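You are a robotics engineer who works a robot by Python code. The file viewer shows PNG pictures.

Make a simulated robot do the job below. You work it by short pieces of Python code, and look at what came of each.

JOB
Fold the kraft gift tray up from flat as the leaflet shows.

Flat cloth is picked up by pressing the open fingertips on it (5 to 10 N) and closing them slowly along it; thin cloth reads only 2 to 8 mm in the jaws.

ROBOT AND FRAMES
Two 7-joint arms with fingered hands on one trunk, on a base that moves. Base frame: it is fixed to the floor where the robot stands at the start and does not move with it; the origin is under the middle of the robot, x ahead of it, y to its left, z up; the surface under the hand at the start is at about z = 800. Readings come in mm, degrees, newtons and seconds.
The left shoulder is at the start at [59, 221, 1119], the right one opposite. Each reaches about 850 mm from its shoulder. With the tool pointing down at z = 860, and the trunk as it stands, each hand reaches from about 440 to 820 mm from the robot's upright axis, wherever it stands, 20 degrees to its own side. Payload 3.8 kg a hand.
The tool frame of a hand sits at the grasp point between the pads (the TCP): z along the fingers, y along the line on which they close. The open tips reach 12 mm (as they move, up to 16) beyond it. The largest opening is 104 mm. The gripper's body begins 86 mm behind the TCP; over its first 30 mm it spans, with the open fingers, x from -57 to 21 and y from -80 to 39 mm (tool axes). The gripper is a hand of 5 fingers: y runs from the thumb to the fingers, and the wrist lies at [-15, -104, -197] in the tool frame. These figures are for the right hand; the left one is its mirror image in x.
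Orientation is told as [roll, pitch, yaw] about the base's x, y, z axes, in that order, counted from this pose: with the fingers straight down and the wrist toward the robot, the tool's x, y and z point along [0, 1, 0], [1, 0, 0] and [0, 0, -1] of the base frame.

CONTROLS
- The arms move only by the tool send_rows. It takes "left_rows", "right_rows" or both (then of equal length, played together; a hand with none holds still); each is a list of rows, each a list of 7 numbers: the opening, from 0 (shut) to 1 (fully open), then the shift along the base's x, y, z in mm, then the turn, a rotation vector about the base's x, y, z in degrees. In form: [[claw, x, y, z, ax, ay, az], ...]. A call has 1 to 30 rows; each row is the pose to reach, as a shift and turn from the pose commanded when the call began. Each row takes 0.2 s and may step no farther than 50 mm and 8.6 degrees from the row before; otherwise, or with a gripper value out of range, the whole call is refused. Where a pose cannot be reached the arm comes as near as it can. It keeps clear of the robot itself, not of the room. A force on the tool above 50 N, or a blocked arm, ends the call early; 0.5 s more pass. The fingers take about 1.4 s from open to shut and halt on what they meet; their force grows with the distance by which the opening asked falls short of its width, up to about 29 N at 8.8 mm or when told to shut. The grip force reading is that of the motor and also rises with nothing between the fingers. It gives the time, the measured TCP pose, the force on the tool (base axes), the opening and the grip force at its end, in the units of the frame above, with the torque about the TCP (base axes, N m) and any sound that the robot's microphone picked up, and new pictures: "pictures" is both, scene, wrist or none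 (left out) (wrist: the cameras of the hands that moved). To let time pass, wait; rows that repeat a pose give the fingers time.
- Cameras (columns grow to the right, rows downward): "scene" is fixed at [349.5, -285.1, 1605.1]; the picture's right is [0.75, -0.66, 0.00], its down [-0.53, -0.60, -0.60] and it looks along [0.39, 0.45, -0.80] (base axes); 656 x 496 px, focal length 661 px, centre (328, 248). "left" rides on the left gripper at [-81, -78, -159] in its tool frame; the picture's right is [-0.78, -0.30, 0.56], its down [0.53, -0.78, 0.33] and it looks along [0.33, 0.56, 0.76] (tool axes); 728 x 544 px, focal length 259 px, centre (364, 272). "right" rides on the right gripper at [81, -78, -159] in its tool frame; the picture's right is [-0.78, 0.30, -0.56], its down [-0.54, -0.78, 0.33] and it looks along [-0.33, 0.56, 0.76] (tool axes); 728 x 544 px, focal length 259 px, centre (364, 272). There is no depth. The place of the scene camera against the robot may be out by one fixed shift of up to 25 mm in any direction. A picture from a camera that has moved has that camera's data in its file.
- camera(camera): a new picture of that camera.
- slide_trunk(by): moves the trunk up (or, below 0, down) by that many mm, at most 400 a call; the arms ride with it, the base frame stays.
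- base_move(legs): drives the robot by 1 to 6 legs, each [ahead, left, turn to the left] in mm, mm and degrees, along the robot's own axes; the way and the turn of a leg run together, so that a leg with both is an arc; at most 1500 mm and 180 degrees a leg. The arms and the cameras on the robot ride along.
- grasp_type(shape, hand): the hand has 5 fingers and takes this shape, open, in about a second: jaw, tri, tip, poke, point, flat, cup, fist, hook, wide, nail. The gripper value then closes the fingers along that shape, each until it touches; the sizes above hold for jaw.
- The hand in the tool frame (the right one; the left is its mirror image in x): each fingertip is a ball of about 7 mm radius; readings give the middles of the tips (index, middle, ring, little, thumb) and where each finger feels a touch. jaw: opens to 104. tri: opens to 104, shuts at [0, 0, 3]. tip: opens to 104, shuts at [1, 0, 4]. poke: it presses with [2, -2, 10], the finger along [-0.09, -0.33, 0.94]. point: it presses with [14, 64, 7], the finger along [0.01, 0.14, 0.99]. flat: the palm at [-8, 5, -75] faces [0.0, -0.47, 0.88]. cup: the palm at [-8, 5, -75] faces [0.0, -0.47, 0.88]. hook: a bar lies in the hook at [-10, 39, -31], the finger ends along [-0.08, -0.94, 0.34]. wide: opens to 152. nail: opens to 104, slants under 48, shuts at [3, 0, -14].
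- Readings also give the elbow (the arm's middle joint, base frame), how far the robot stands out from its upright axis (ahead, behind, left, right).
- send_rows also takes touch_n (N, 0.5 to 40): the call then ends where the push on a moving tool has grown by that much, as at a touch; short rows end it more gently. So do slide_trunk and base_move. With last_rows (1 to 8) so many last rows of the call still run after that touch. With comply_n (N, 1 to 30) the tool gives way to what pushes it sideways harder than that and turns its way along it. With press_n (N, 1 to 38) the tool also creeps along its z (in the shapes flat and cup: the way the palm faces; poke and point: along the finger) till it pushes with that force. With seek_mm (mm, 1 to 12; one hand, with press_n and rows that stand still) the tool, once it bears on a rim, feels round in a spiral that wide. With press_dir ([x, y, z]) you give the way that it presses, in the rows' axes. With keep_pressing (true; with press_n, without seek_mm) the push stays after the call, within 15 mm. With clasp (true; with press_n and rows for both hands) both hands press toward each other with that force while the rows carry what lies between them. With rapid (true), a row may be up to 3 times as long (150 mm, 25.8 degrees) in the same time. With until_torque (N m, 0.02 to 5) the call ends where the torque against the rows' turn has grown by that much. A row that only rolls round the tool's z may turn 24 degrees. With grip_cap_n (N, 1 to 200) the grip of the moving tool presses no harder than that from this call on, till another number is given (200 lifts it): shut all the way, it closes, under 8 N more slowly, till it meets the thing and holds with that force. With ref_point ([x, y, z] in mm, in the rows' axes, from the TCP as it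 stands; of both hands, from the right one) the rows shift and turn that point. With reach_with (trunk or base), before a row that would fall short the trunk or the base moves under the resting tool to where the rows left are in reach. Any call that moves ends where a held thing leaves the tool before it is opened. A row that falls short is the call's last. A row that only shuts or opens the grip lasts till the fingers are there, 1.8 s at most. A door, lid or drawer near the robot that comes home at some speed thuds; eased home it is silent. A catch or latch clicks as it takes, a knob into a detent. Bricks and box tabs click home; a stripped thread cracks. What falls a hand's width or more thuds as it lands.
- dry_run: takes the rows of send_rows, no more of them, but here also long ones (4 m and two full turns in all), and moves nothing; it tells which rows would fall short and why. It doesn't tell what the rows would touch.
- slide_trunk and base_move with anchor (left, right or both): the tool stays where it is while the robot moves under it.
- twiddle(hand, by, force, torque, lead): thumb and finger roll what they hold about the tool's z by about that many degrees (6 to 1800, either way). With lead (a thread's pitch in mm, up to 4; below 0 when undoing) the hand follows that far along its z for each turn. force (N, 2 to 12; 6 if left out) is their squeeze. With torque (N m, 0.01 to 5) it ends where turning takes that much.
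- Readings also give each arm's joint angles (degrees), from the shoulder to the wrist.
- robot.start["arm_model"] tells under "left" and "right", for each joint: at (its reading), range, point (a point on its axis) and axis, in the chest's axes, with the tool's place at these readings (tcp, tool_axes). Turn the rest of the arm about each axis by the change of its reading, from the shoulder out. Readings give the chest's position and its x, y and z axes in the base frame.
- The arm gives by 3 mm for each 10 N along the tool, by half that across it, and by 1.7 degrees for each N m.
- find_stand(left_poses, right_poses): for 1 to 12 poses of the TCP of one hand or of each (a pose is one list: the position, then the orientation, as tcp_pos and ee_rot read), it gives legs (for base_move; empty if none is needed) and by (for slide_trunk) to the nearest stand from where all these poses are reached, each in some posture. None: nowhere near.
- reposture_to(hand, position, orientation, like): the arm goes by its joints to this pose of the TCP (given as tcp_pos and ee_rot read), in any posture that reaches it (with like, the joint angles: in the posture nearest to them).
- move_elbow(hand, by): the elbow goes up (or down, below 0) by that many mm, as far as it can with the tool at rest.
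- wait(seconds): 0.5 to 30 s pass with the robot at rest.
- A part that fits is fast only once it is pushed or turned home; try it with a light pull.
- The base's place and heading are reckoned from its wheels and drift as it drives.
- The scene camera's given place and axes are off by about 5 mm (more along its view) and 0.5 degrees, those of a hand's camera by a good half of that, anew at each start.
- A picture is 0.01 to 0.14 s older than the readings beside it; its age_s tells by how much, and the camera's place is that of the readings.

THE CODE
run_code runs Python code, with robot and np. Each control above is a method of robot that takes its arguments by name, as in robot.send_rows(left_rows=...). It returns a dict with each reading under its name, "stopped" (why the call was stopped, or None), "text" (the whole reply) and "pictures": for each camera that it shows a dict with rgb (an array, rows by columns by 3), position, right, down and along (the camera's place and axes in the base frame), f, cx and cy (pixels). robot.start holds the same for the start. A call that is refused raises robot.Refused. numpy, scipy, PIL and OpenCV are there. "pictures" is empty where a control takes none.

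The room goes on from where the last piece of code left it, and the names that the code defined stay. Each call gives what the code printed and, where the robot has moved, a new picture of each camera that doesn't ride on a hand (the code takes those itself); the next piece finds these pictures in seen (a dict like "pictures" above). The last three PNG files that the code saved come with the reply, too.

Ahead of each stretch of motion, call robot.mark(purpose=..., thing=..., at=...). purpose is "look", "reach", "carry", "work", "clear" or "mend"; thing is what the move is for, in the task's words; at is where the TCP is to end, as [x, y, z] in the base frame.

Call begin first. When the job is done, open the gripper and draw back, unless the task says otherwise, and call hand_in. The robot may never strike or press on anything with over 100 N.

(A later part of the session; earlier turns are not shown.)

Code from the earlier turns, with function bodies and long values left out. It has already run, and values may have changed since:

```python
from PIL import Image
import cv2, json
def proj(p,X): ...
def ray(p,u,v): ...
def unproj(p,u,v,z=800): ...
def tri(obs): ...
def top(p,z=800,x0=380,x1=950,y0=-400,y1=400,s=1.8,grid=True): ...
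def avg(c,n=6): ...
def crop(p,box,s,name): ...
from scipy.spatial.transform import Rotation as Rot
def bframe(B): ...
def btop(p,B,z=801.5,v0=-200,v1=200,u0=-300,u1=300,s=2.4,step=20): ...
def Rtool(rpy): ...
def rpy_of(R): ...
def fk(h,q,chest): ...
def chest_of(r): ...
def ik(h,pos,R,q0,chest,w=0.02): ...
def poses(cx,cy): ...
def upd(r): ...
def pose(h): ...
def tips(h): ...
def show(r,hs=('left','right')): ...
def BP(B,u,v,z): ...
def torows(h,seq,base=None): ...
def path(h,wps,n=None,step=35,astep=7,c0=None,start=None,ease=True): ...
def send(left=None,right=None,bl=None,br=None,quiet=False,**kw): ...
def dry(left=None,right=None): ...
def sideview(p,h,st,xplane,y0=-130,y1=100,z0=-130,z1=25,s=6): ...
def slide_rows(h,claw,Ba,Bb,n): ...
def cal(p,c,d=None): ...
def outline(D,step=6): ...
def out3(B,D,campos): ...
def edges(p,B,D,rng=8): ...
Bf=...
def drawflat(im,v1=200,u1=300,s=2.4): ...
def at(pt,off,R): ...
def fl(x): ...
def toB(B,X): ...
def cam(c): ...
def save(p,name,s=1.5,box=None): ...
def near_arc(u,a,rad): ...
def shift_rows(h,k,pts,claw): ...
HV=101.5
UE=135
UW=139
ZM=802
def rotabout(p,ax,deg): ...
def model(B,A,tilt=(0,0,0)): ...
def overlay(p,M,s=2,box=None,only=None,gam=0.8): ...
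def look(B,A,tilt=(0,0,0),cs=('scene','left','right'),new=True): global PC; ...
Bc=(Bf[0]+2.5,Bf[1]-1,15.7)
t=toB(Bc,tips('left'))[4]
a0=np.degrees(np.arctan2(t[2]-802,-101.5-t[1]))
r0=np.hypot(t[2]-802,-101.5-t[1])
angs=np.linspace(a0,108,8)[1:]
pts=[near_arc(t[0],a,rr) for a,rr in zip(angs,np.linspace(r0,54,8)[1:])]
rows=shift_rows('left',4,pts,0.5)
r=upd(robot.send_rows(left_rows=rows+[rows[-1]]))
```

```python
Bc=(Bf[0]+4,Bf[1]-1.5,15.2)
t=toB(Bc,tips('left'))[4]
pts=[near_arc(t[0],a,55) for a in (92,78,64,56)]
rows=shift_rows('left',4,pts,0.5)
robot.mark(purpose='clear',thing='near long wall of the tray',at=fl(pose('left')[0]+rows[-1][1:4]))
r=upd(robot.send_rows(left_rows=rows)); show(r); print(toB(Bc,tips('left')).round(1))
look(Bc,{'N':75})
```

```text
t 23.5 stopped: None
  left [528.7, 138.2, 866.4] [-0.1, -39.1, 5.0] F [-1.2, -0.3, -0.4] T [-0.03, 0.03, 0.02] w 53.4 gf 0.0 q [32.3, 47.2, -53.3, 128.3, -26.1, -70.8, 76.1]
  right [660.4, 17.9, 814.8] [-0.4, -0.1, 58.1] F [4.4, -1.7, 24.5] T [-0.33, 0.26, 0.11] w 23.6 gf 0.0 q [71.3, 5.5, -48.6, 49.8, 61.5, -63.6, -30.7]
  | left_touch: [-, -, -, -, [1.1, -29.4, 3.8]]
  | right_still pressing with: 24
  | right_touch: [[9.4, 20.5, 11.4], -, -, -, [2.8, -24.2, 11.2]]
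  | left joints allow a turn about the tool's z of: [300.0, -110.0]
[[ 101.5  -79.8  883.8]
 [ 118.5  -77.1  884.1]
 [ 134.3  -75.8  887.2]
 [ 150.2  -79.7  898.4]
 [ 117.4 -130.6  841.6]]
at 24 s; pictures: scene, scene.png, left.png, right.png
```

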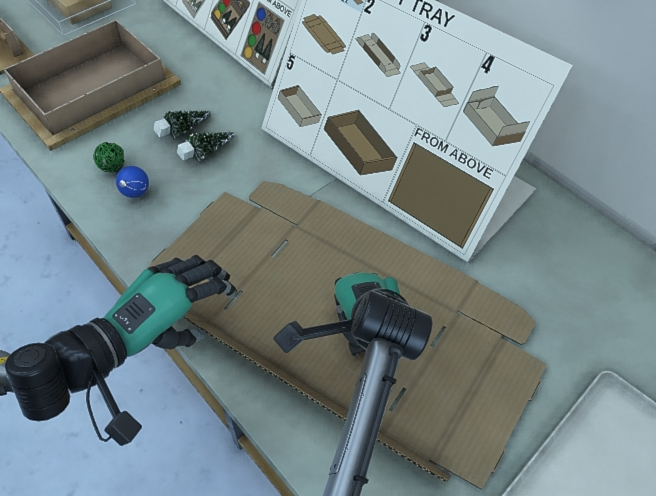

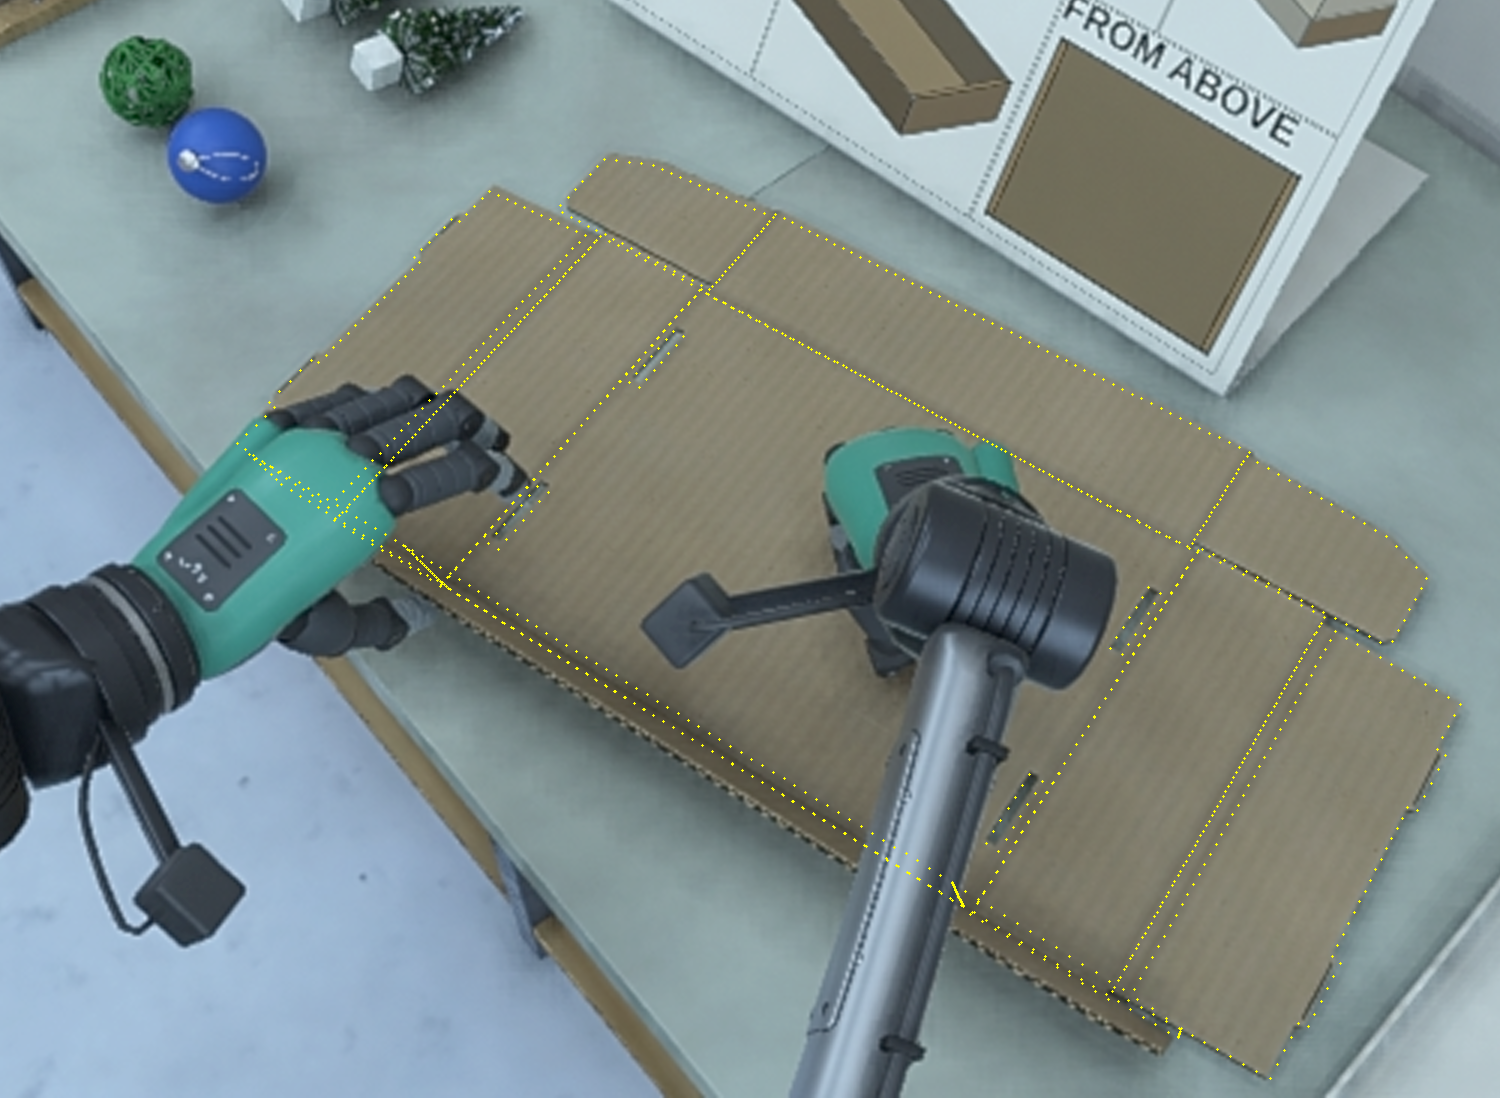

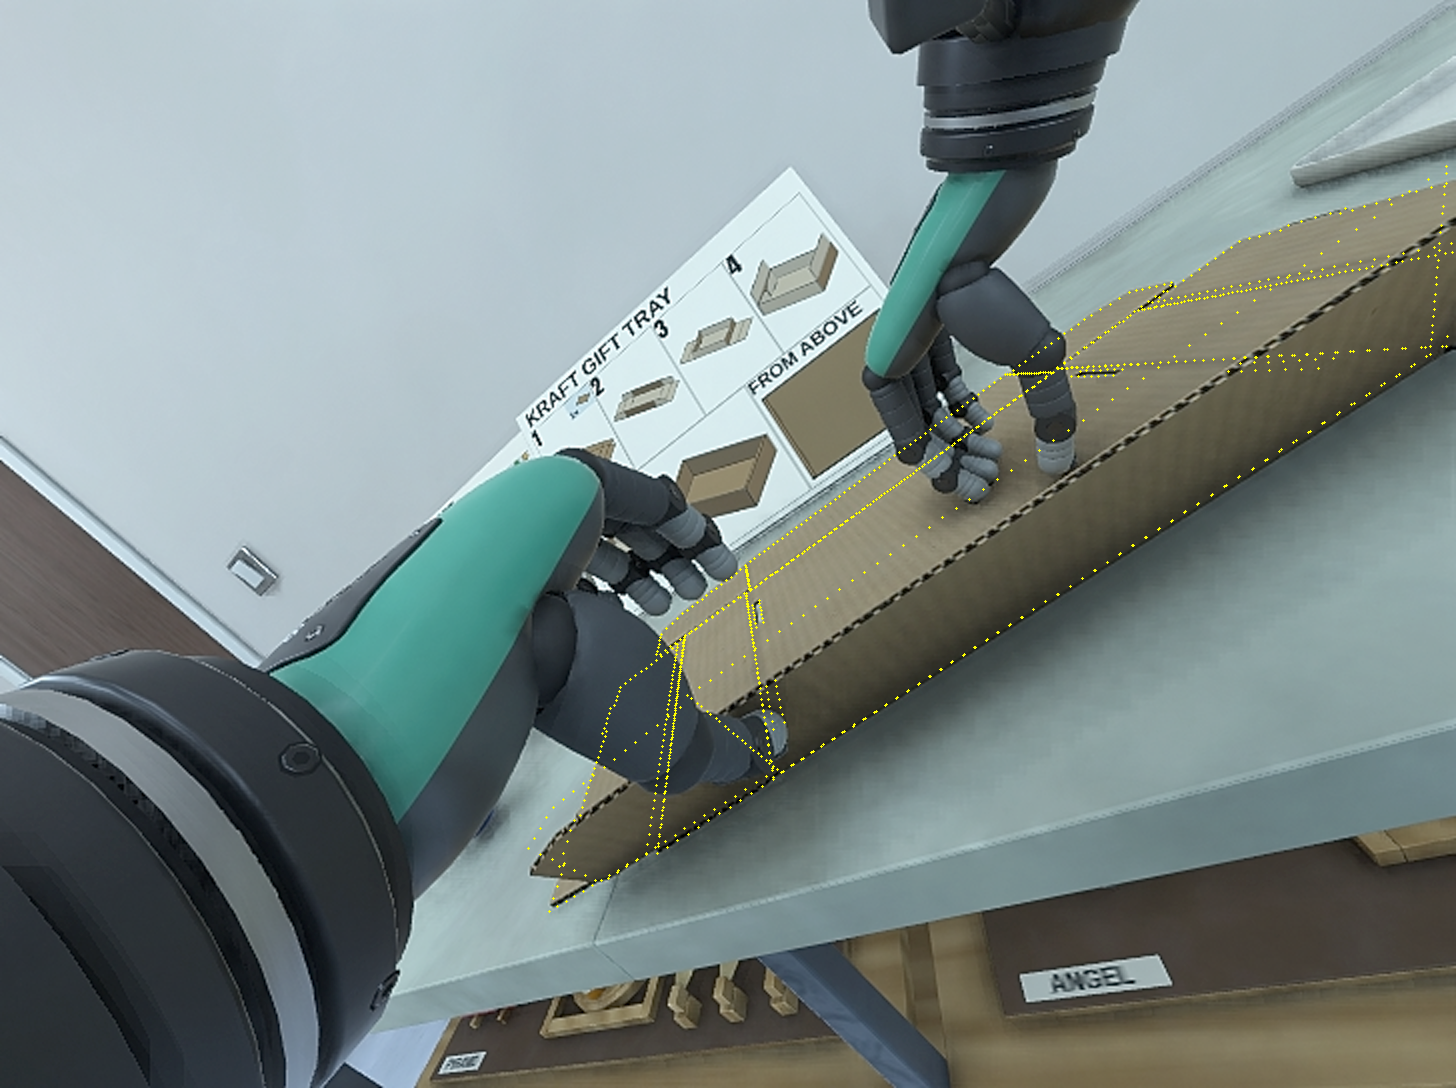

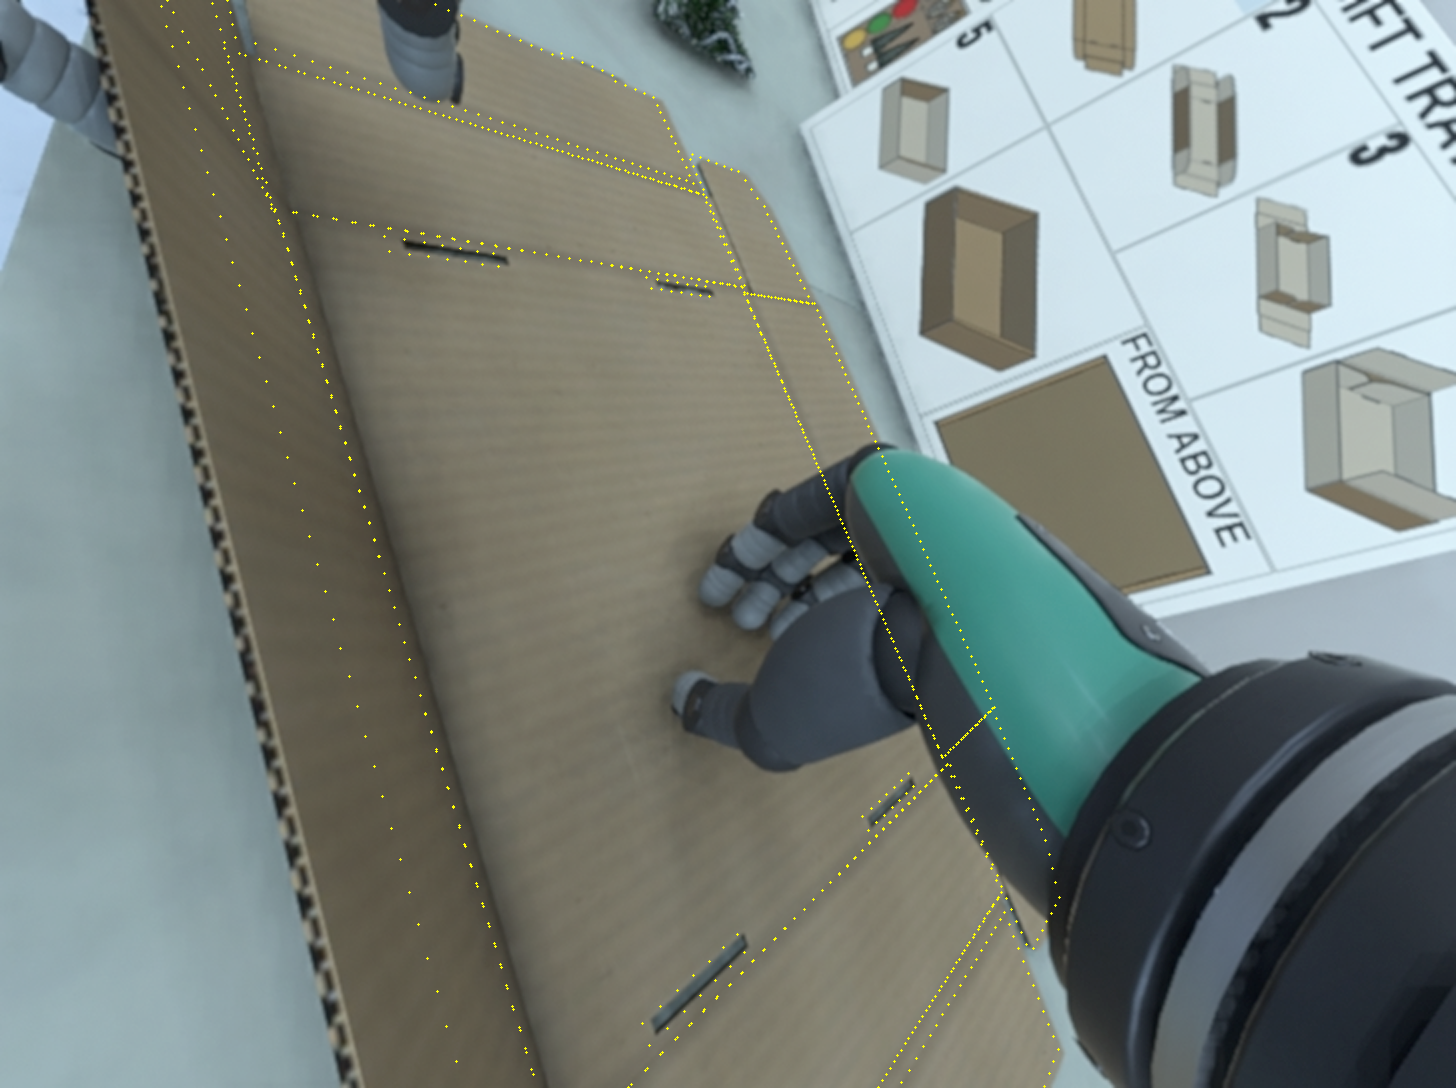

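```python
t=toB(Bc,tips('left'))[4]
lr=shift_rows('left',4,[near_arc(112,46,54),near_arc(104,36,54),near_arc(97,30,54),near_arc(95,28,54),near_arc(95,28,54)],0.5)
p0,_=pose('right'); tgt=BP(Bc,-15,10,818); d=tgt-p0; print(d)
rr=[[.25,0,0,1,0,0,0],[.25,0,0,9,0,0,0],[.25,d[0]*.5,d[1]*.5,14,0,0,0],[.25,d[0],d[1],12,0,0,0],[.25,d[0],d[1],10,0,0,0]]
rr=[fl(x) for x in rr]
print(robot.dry_run(left_rows=lr,right_rows=rr)['text'])
robot.mark(purpose='reach',thing='tray floor (hold down)',at=fl(tgt))
r=upd(robot.send_rows(left_rows=lr,right_rows=rr)); show(r)
r=upd(robot.send_rows(right_rows=[[.25,0,0,-4,0,0,0],[.25,0,0,-7,0,0,0],[.25,0,0,-8,0,0,0]],press_n=24,keep_pressing=True)); show(r)
print(toB(Bc,tips('left')).round(1)); print(toB(Bc,tips('right')).round(1))
look(Bc,{'N':50})
```

```text
[14.3402608  27.64644716  3.2       ]
every row is in reach
left fingertips at the last pose, as now bent (base frame): [[546.0, 109.0, 871.0], [544.0, 126.0, 871.0], [541.0, 141.0, 874.0], [534.0, 156.0, 885.0], [492.0, 110.0, 829.0]]
right fingertips at the last pose, as now bent (base frame): [[678.0, 65.0, 805.0], [692.0, 56.0, 805.0], [706.0, 47.0, 809.0], [721.0, 42.0, 821.0], [661.0, 27.0, 806.0]]
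t 25.9 stopped: None
  left [517.7, 112.4, 853.6] [-0.1, -39.1, 5.0] F [0.2, 0.4, 0.3] T [-0.02, 0.02, -0.04] w 52.3 gf 0.1 q [31.0, 42.5, -56.2, 127.3, -31.2, -73.3, 75.8]
  right [671.8, 45.2, 816.0] [0.0, 0.1, 58.1] F [-2.5, -1.1, 8.6] T [0.11, 0.03, 0.05] w 26.2 gf 0.2 q [76.5, -1.1, -51.5, 37.3, 65.0, -60.1, -33.7]
  | right_touch: [[10.0, 19.6, 12.3], [-7.8, 18.9, 12.1], -, -, [3.0, -24.5, 12.8]]
  | left joints allow a turn about the tool's z of: [310.0, -100.0]
  | right joints allow a turn about the tool's z of: [90.0, -10.0]
t 26.7 stopped: None
  left [515.1, 112.5, 853.7] [-0.1, -39.2, 5.0] F [0.3, 0.3, 0.0] T [-0.01, 0.0, 0.01] w 52.3 gf 0.1 q [30.9, 42.3, -56.4, 127.1, -31.3, -73.2, 75.9]
  right [671.7, 45.1, 815.7] [-0.1, 0.0, 58.1] F [-2.4, -2.8, 27.4] T [-0.27, 0.37, 0.04] w 26.7 gf 0.0 q [76.9, -1.9, -51.2, 35.4, 65.1, -59.7, -34.8]
  | right_still pressing with: 24
  | right_touch: [[9.6, 21.3, 11.4], [-6.4, 18.2, 12.0], -, -, [3.2, -24.2, 12.7]]
  | right joints allow a turn about the tool's z of: [90.0, 0.0]
[[  80.2  -99.7  871.2]
 [  97.2  -97.   871.5]
 [ 113.   -95.7  874.5]
 [ 129.   -99.6  885.8]
 [  97.3 -149.9  830.2]]
[[  3.4  17.1 811.9]
 [ -8.5  29.3 811.7]
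 [-21.4  40.2 816.3]
 [-31.   53.7 827.9]
 [-29.5  -8.6 812.8]]
at 27 s; pictures: scene, scene.png, left.png, right.png
```

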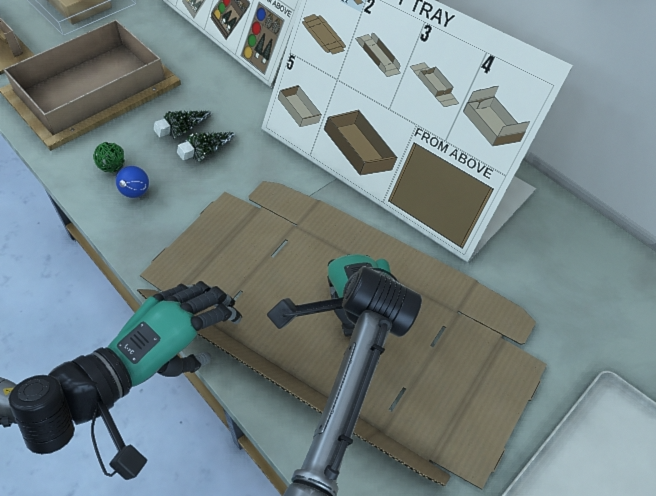

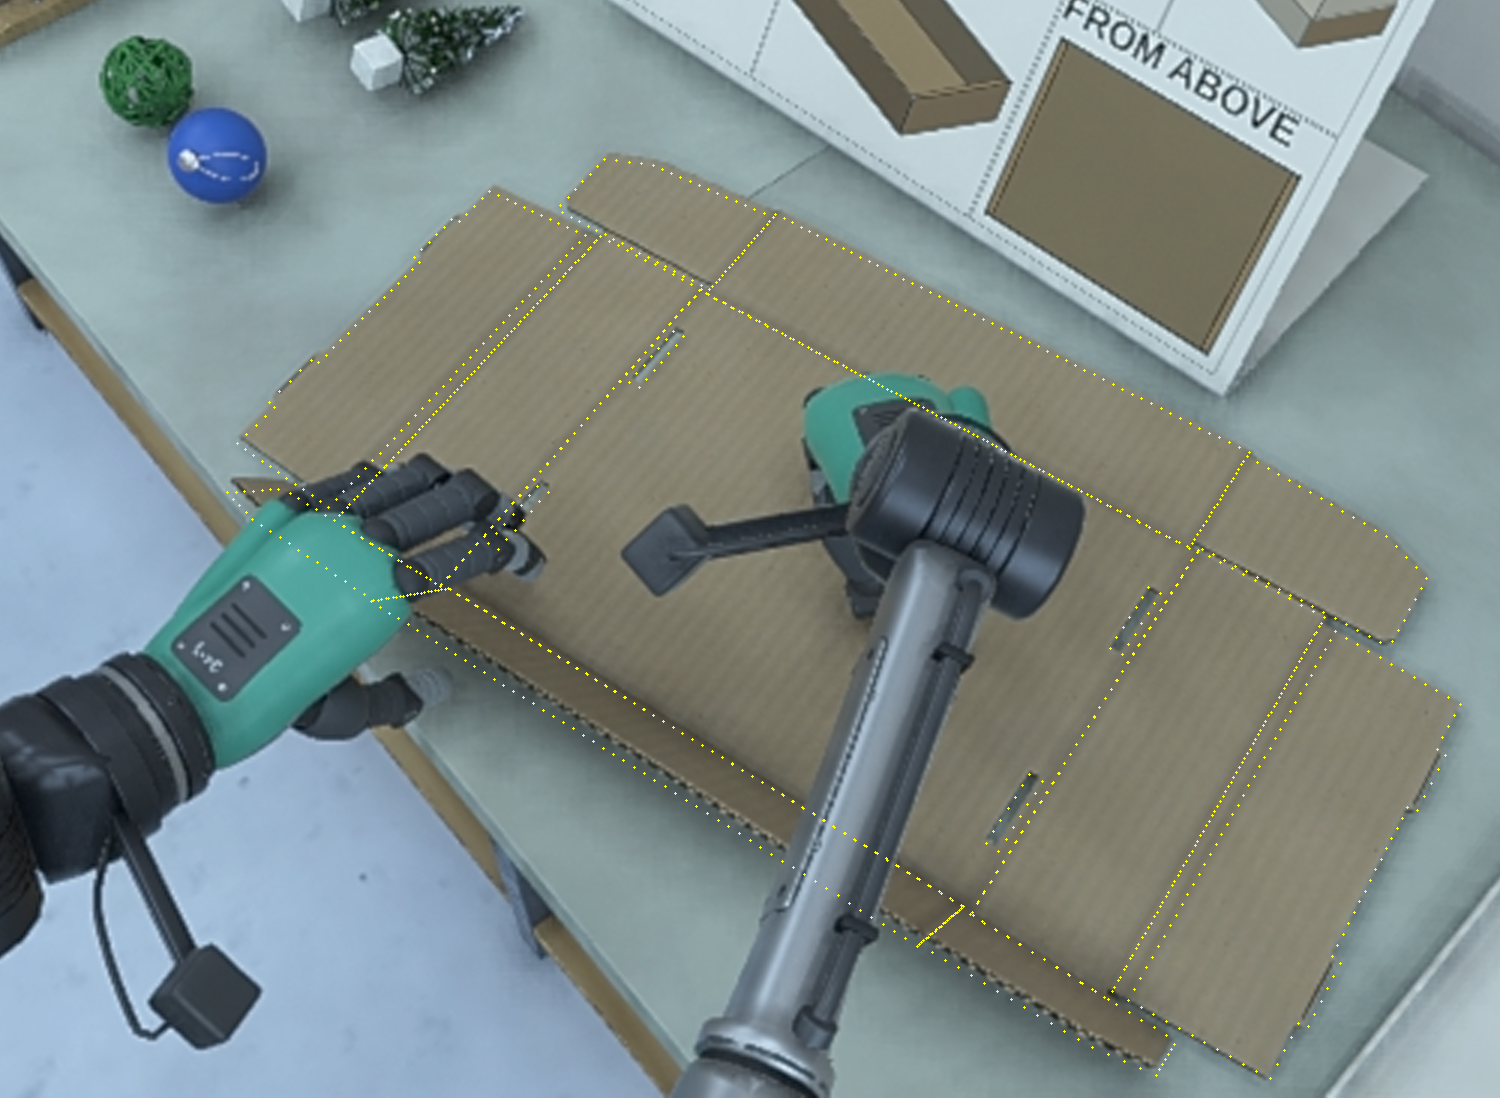

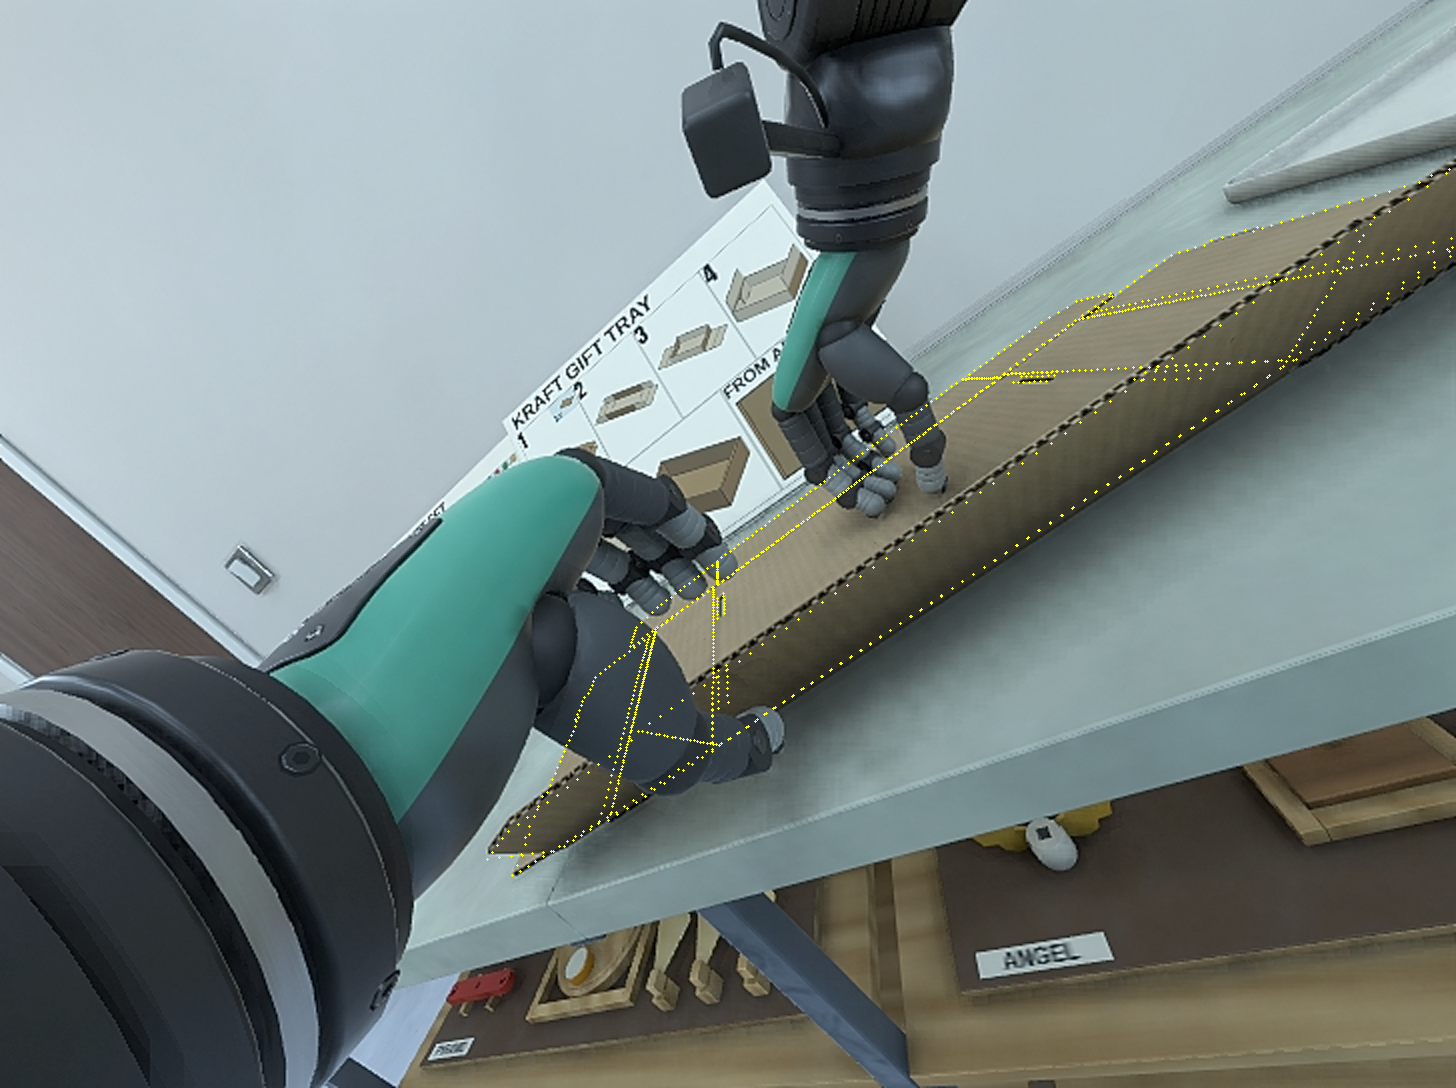

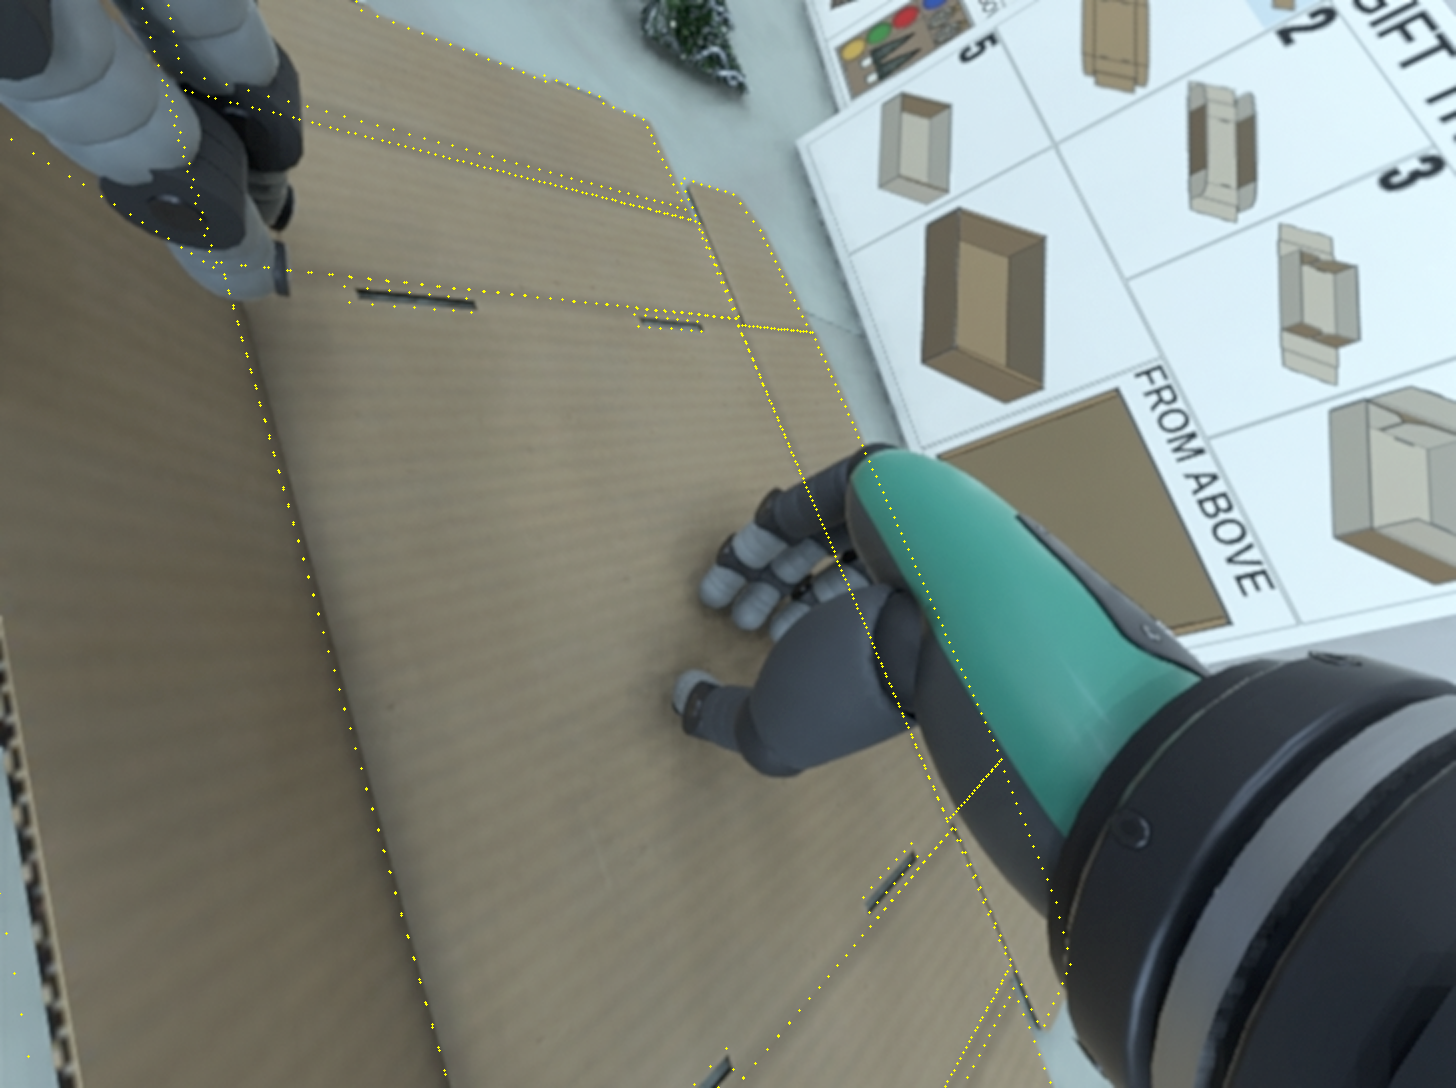

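```python
Bc=(Bf[0]+4.5,Bf[1]-1,15.1)
pts=[near_arc(95,a,53) for a in (40,55,72,90,108,122,130)]
rows=shift_rows('left',4,pts,0.5)
robot.mark(purpose='work',thing='near long wall of the tray',at=fl(pose('left')[0]+near_arc(95,151,52)-tips('left')[4]))
r=upd(robot.send_rows(left_rows=rows)); show(r); print(toB(Bc,tips('left'))[4].round(1))
rows=[[0.5,*fl(near_arc(95,a,52)-near_arc(95,130,53)),0,0,0] for a in (136,141,146,151)]
r=upd(robot.send_rows(left_rows=rows,touch_n=7)); show(r); print(toB(Bc,tips('left'))[4].round(1))
look(Bc,{'N':158})
```

```text
t 28.5 stopped: None
  left [594.8, 131.8, 868.3] [-0.4, -38.8, 5.0] F [-4.5, -1.3, 1.1] T [-0.05, 0.15, 0.04] w 50.4 gf 0.2 q [40.1, 40.1, -52.7, 115.4, -21.0, -65.4, 72.8]
  right [672.1, 47.0, 815.5] [-0.1, -0.2, 58.0] F [0.0, -1.7, 22.9] T [0.09, 0.14, 0.01] w 25.8 gf 0.0 q [76.8, -1.8, -51.1, 35.6, 65.1, -59.6, -34.7]
  | left_touch: [-, -, -, -, [4.5, -33.9, 11.6]]
  | right_still pressing with: 24
  | right_touch: [[9.1, 21.5, 12.1], -, -, -, [3.1, -23.9, 12.1]]
  | left joints allow a turn about the tool's z of: [280.0, -130.0]
[ 92.2 -68.  845.9]
t 29.6 stopped: stopped in row 3 (left hand): the force on the tool changed by as much as was asked; the commanded pose now lies on the row's line, as far along as the tool got
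  left [598.0, 130.5, 869.1] [-0.3, -38.9, 5.0] F [-3.5, -1.6, 3.2] T [-0.04, 0.24, 0.05] w 50.8 gf 0.1 q [40.1, 39.7, -52.4, 114.8, -21.1, -65.0, 72.7]
  right [672.2, 46.5, 815.5] [-0.4, -0.2, 57.8] F [1.6, -1.8, 24.5] T [-0.07, 0.19, -0.05] w 26.2 gf 0.0 q [76.7, -1.7, -51.2, 35.9, 65.0, -59.5, -34.3]
  | left_touch: [-, -, -, -, [6.3, -35.1, 11.5]]
  | right_still pressing with: 24
  | right_touch: [[9.9, 22.2, 12.1], -, -, -, [4.8, -23.8, 11.7]]
  | left joints allow a turn about the tool's z of: [280.0, -130.0]
  | stopped in row 3 (left hand): the force on the tool changed by as much as was asked; the commanded pose now lies on the row's line, as far along as the tool got
[ 90.1 -65.2 846.7]
at 30 s; pictures: scene, scene.png, left.png, right.png
```

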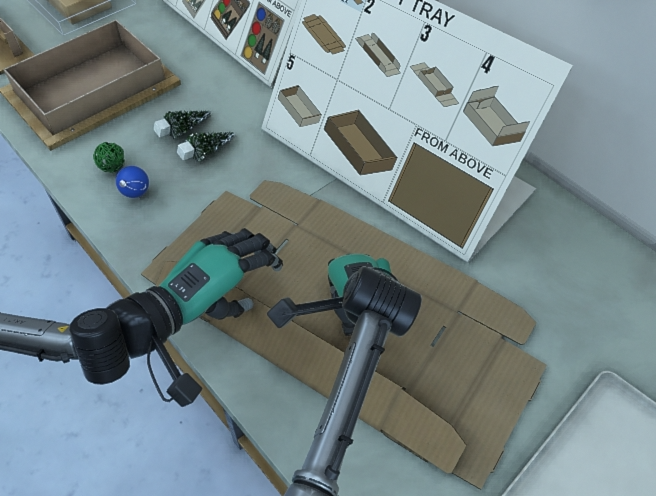

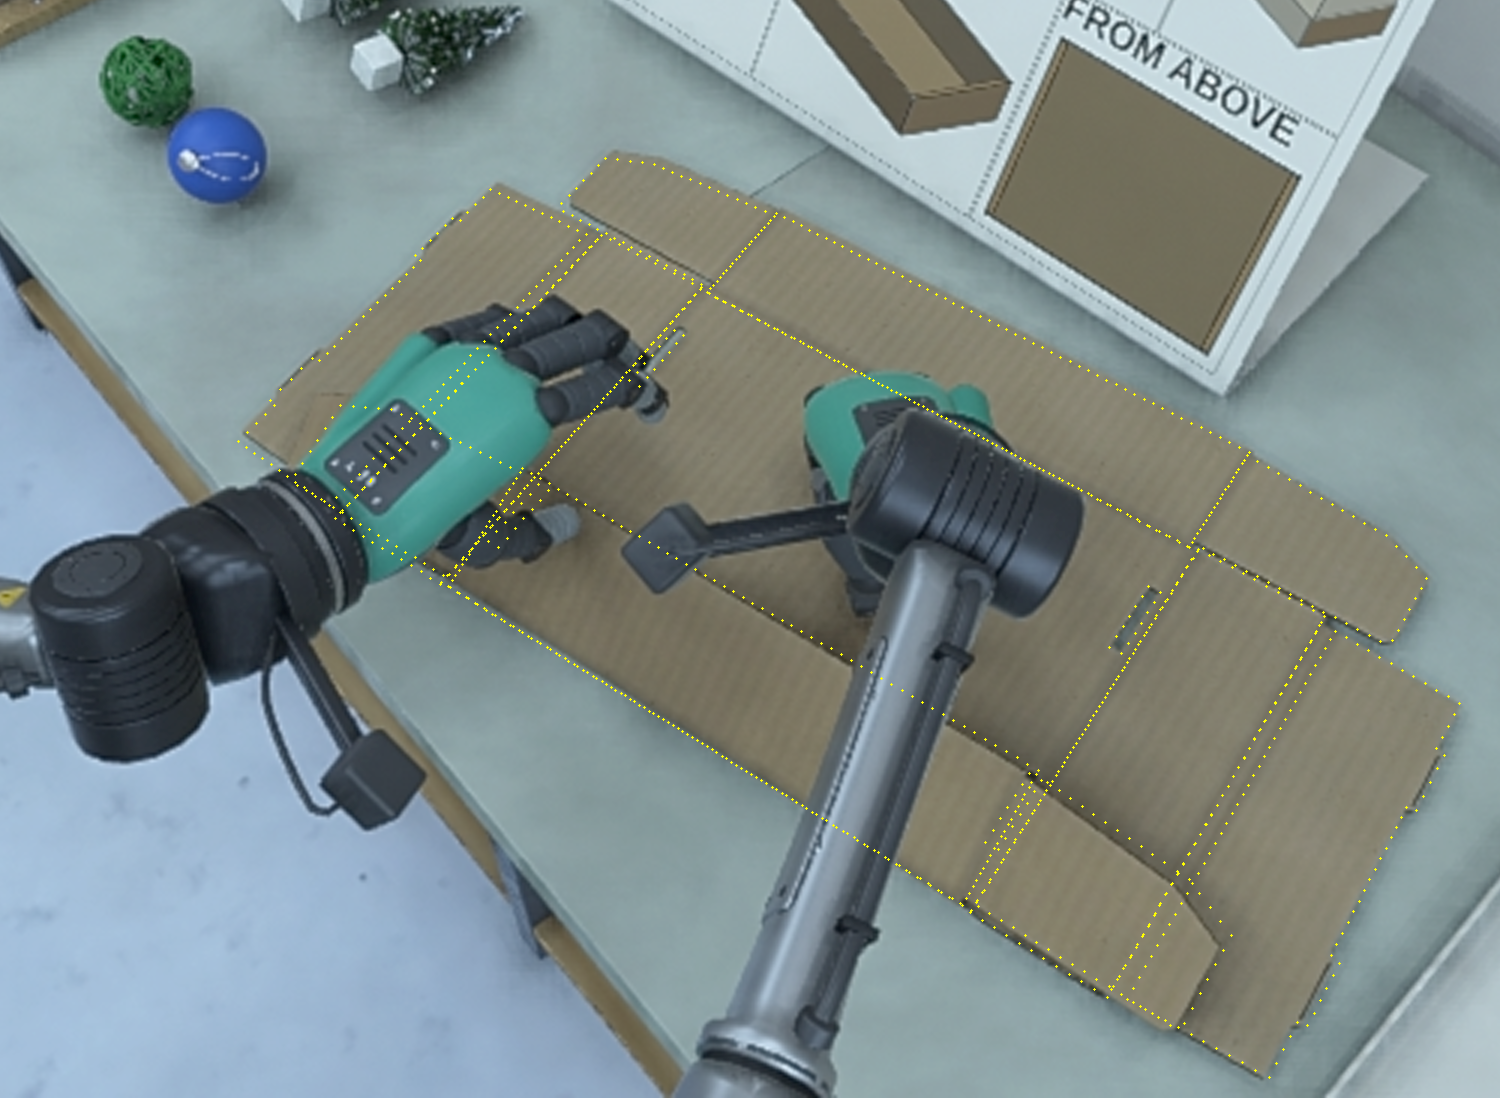

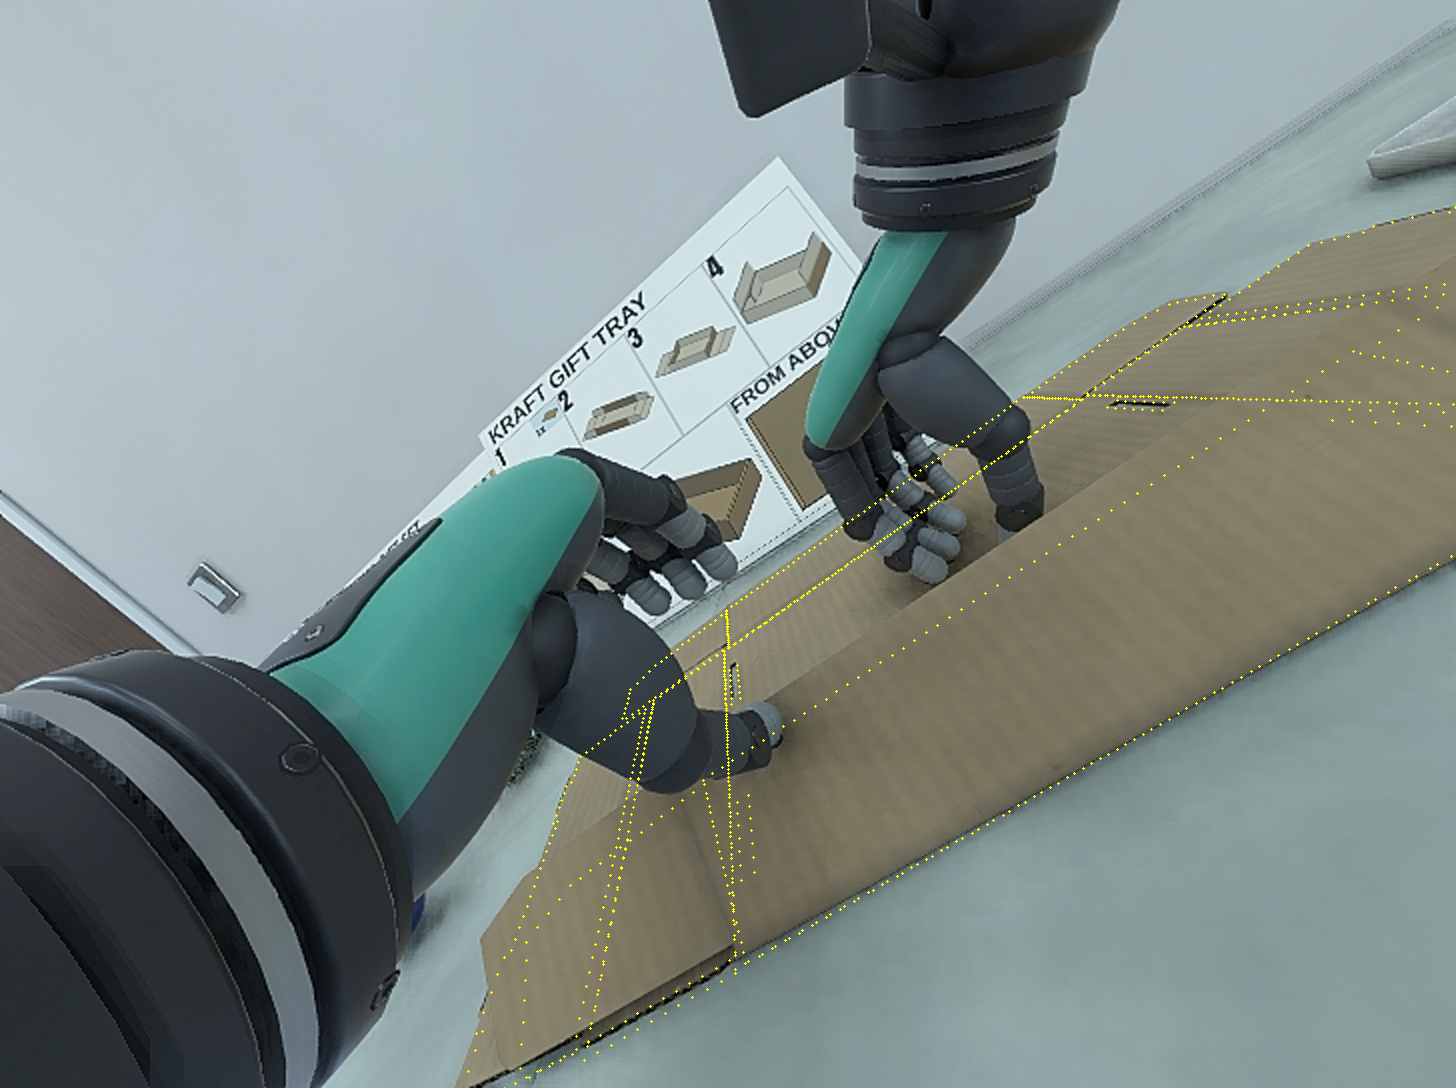

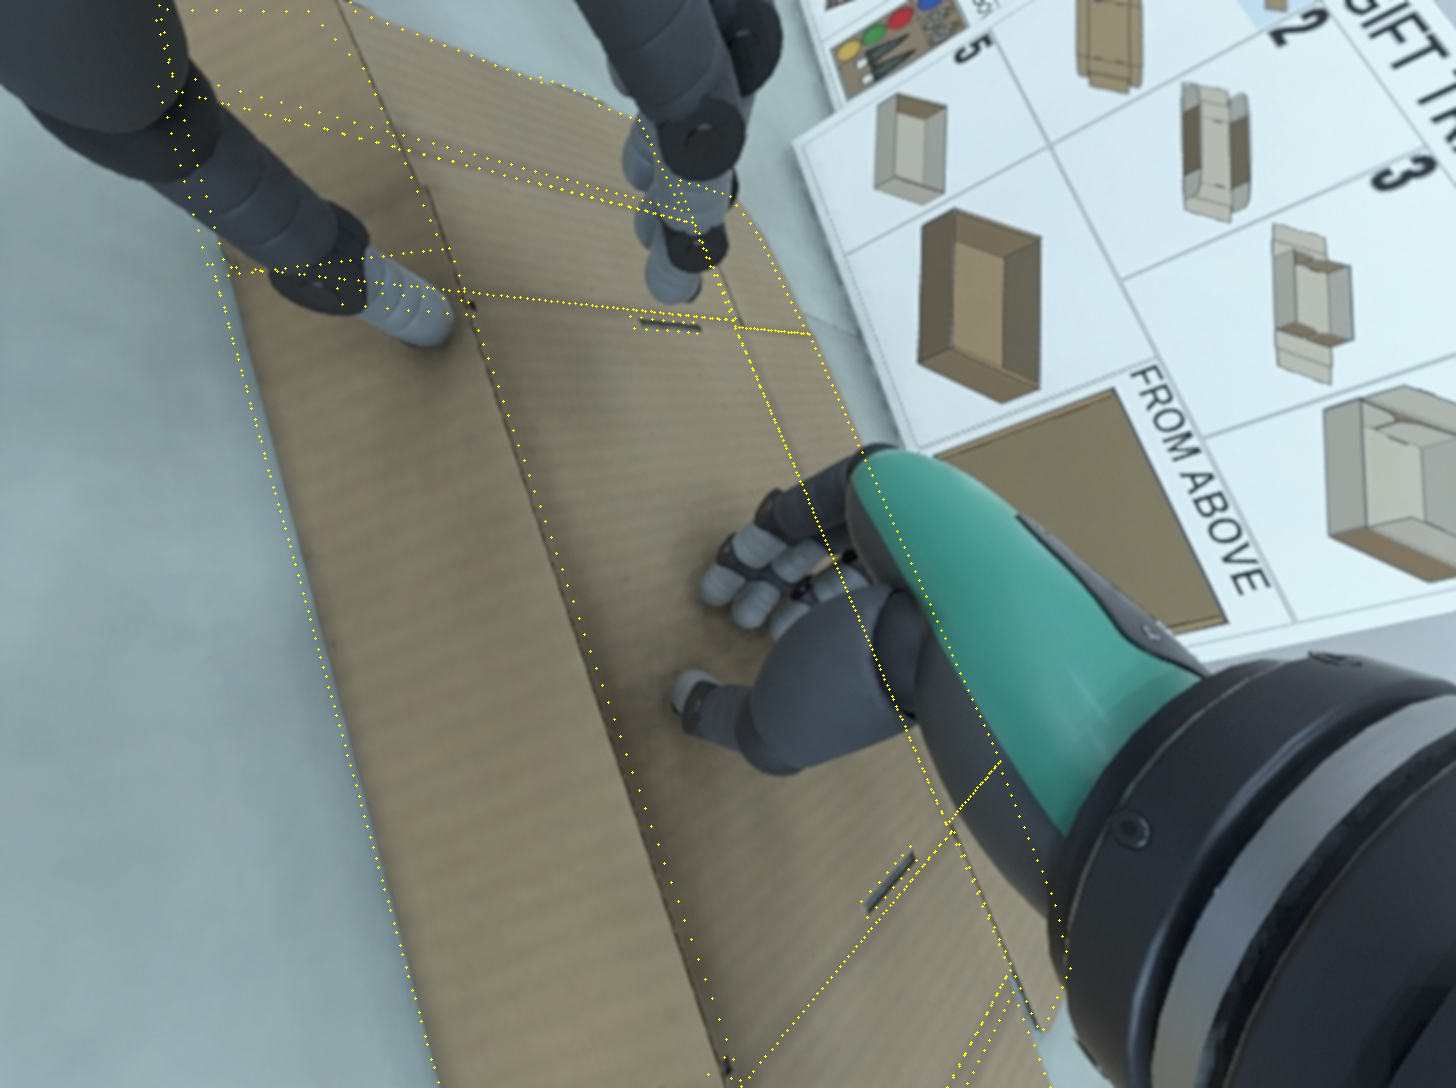

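```python
for s in (1,2,2):
    r=upd(robot.wait(seconds=s)); print(r['time'],r.get('left_mean force'),r['left_force'],r['left_wrist_torque'],toB(Bc,tips('left'))[4].round(1))
print(r['text'])
```

```text
30.6 [-3.59, -1.16, 4.46] [-2.5, -1.5, 4.0] [-0.07, 0.16, 0.04] [ 90.8 -66.9 845.4]
32.6 [-2.12, -1.5, 4.56] [-1.9, -1.7, 4.3] [-0.01, 0.14, 0.04] [ 91.2 -66.5 844.3]
34.6 [-1.93, -1.59, 5.29] [-2.7, -1.9, 6.0] [-0.04, 0.22, 0.04] [ 92.4 -65.7 845.6]
time: 34.6
left_tcp_pos: [598.2, 131.9, 870.2]
left_ee_rot: [-0.5, -39.1, 5.1]
left_force: [-2.7, -1.9, 6.0]
left_mean force: [-1.93, -1.59, 5.29]
left_wrist_torque: [-0.04, 0.22, 0.04]
left_grip_width: 53.1
left_finger_force: 0.1
left_shape: jaw
left_fingertips: [[-6.3, 33.0, 4.4], [10.9, 32.9, 3.9], [26.7, 33.7, 0.6], [41.7, 35.6, -12.4], [0.3, -34.2, 3.9]]
left_touch: [-, -, -, -, [5.9, -35.9, 11.4]]
left_joint angles: [40.1, 39.8, -52.3, 114.9, -21.2, -64.9, 72.7]
left_elbow: [195.3, 388.1, 922.5]
right_tcp_pos: [673.5, 46.0, 815.6]
right_ee_rot: [-0.4, -0.3, 57.9]
right_force: [2.4, -1.6, 24.0]
right_mean force: [2.05, -0.55, 23.3]
right_still pressing with: 24
right_wrist_torque: [0.01, 0.18, -0.06]
right_grip_width: 26.3
right_finger_force: 0.0
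right_shape: jaw
right_fingertips: [[5.9, 19.8, 4.4], [-11.0, 19.9, 4.5], [-27.6, 19.7, -0.6], [-43.8, 23.1, -12.1], [0.0, -19.8, 3.0]]
right_touch: [[10.5, 21.1, 11.7], -, -, -, [4.1, -25.5, 12.4]]
right_joint angles: [76.8, -1.8, -51.2, 35.8, 64.9, -59.5, -34.3]
right_elbow: [333.3, -190.4, 1025.1]
trunk travel left (down, up): [-200.0, 256.0]
robot x, y, heading: [0.7, -2.9, -0.1]
stands out: [742.0, 316.0, 465.0, 295.0]
chest position: [15.3, 0.6, 1127.4]
chest axes: [[0.9858, 0.0001, -0.168], [0.0, 1.0, 0.0006], [0.168, -0.0006, 0.9858]]
at 35 s; pictures: scene
```

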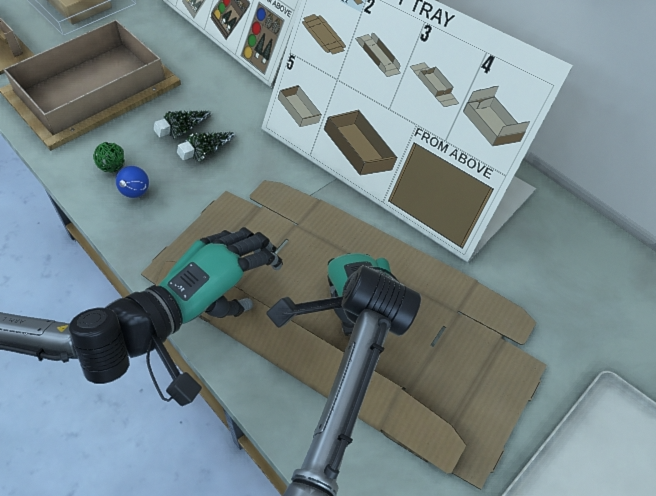

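```python
Bc=(Bf[0]+5.5,Bf[1]-1,14.7)
TH05=[0.3,-34,3]
def Ry(p,y): return Rtool([0,p,y])
wp=[(0.5,at(near_arc(92,105,55),TH05,Ry(-35,7)),Ry(-35,7)),(0.5,at(near_arc(93,75,56),TH05,Ry(-28,10)),Ry(-28,10)),(0.5,at(near_arc(95,52,56),TH05,Ry(-22,13)),Ry(-22,13)),(0.5,at(near_arc(95,38,57),TH05,Ry(-18,14.7)),Ry(-18,14.7))]
L=path('left',wp,step=20); dry(L)
robot.mark(purpose='reach',thing='near long wall of the tray',at=fl(L[-1][1]))
r=send(L); print(toB(Bc,tips('left')).round(1))
look(Bc,{'N':72})
```

```text
every row is in reach
left fingertips at the last pose, as now bent (base frame): [[562.0, 124.0, 851.0], [557.0, 140.0, 851.0], [553.0, 155.0, 855.0], [547.0, 169.0, 867.0], [498.0, 113.0, 830.0]]
t 36.9 stopped: None
  left [528.4, 121.9, 845.3] [0.1, -18.0, 14.5] F [0.3, -0.9, 0.5] T [0.0, 0.0, 0.02] w 51.7 gf 0.0 q [40.0, 33.4, -49.8, 121.0, -5.5, -90.8, 66.2]
  right [673.3, 45.8, 815.5] [-0.2, 0.1, 57.9] F [0.1, -0.1, 24.9] T [-0.17, 0.25, -0.03] w 26.3 gf 0.0 q [76.9, -1.8, -51.3, 35.8, 64.9, -59.9, -34.2]
  | right_still pressing with: 24
  | right_touch: [[10.1, 20.7, 13.1], -, -, -, [4.2, -24.3, 11.8]]
  | left joints allow a turn about the tool's z of: [250.0, -70.0]
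[[  89.6  -80.9  851.3]
 [ 106.8  -81.1  851.8]
 [ 122.6  -81.3  855.2]
 [ 137.5  -83.5  868.2]
 [  96.9 -145.1  831.1]]
at 37 s; pictures: scene, scene.png, left.png, right.png
```

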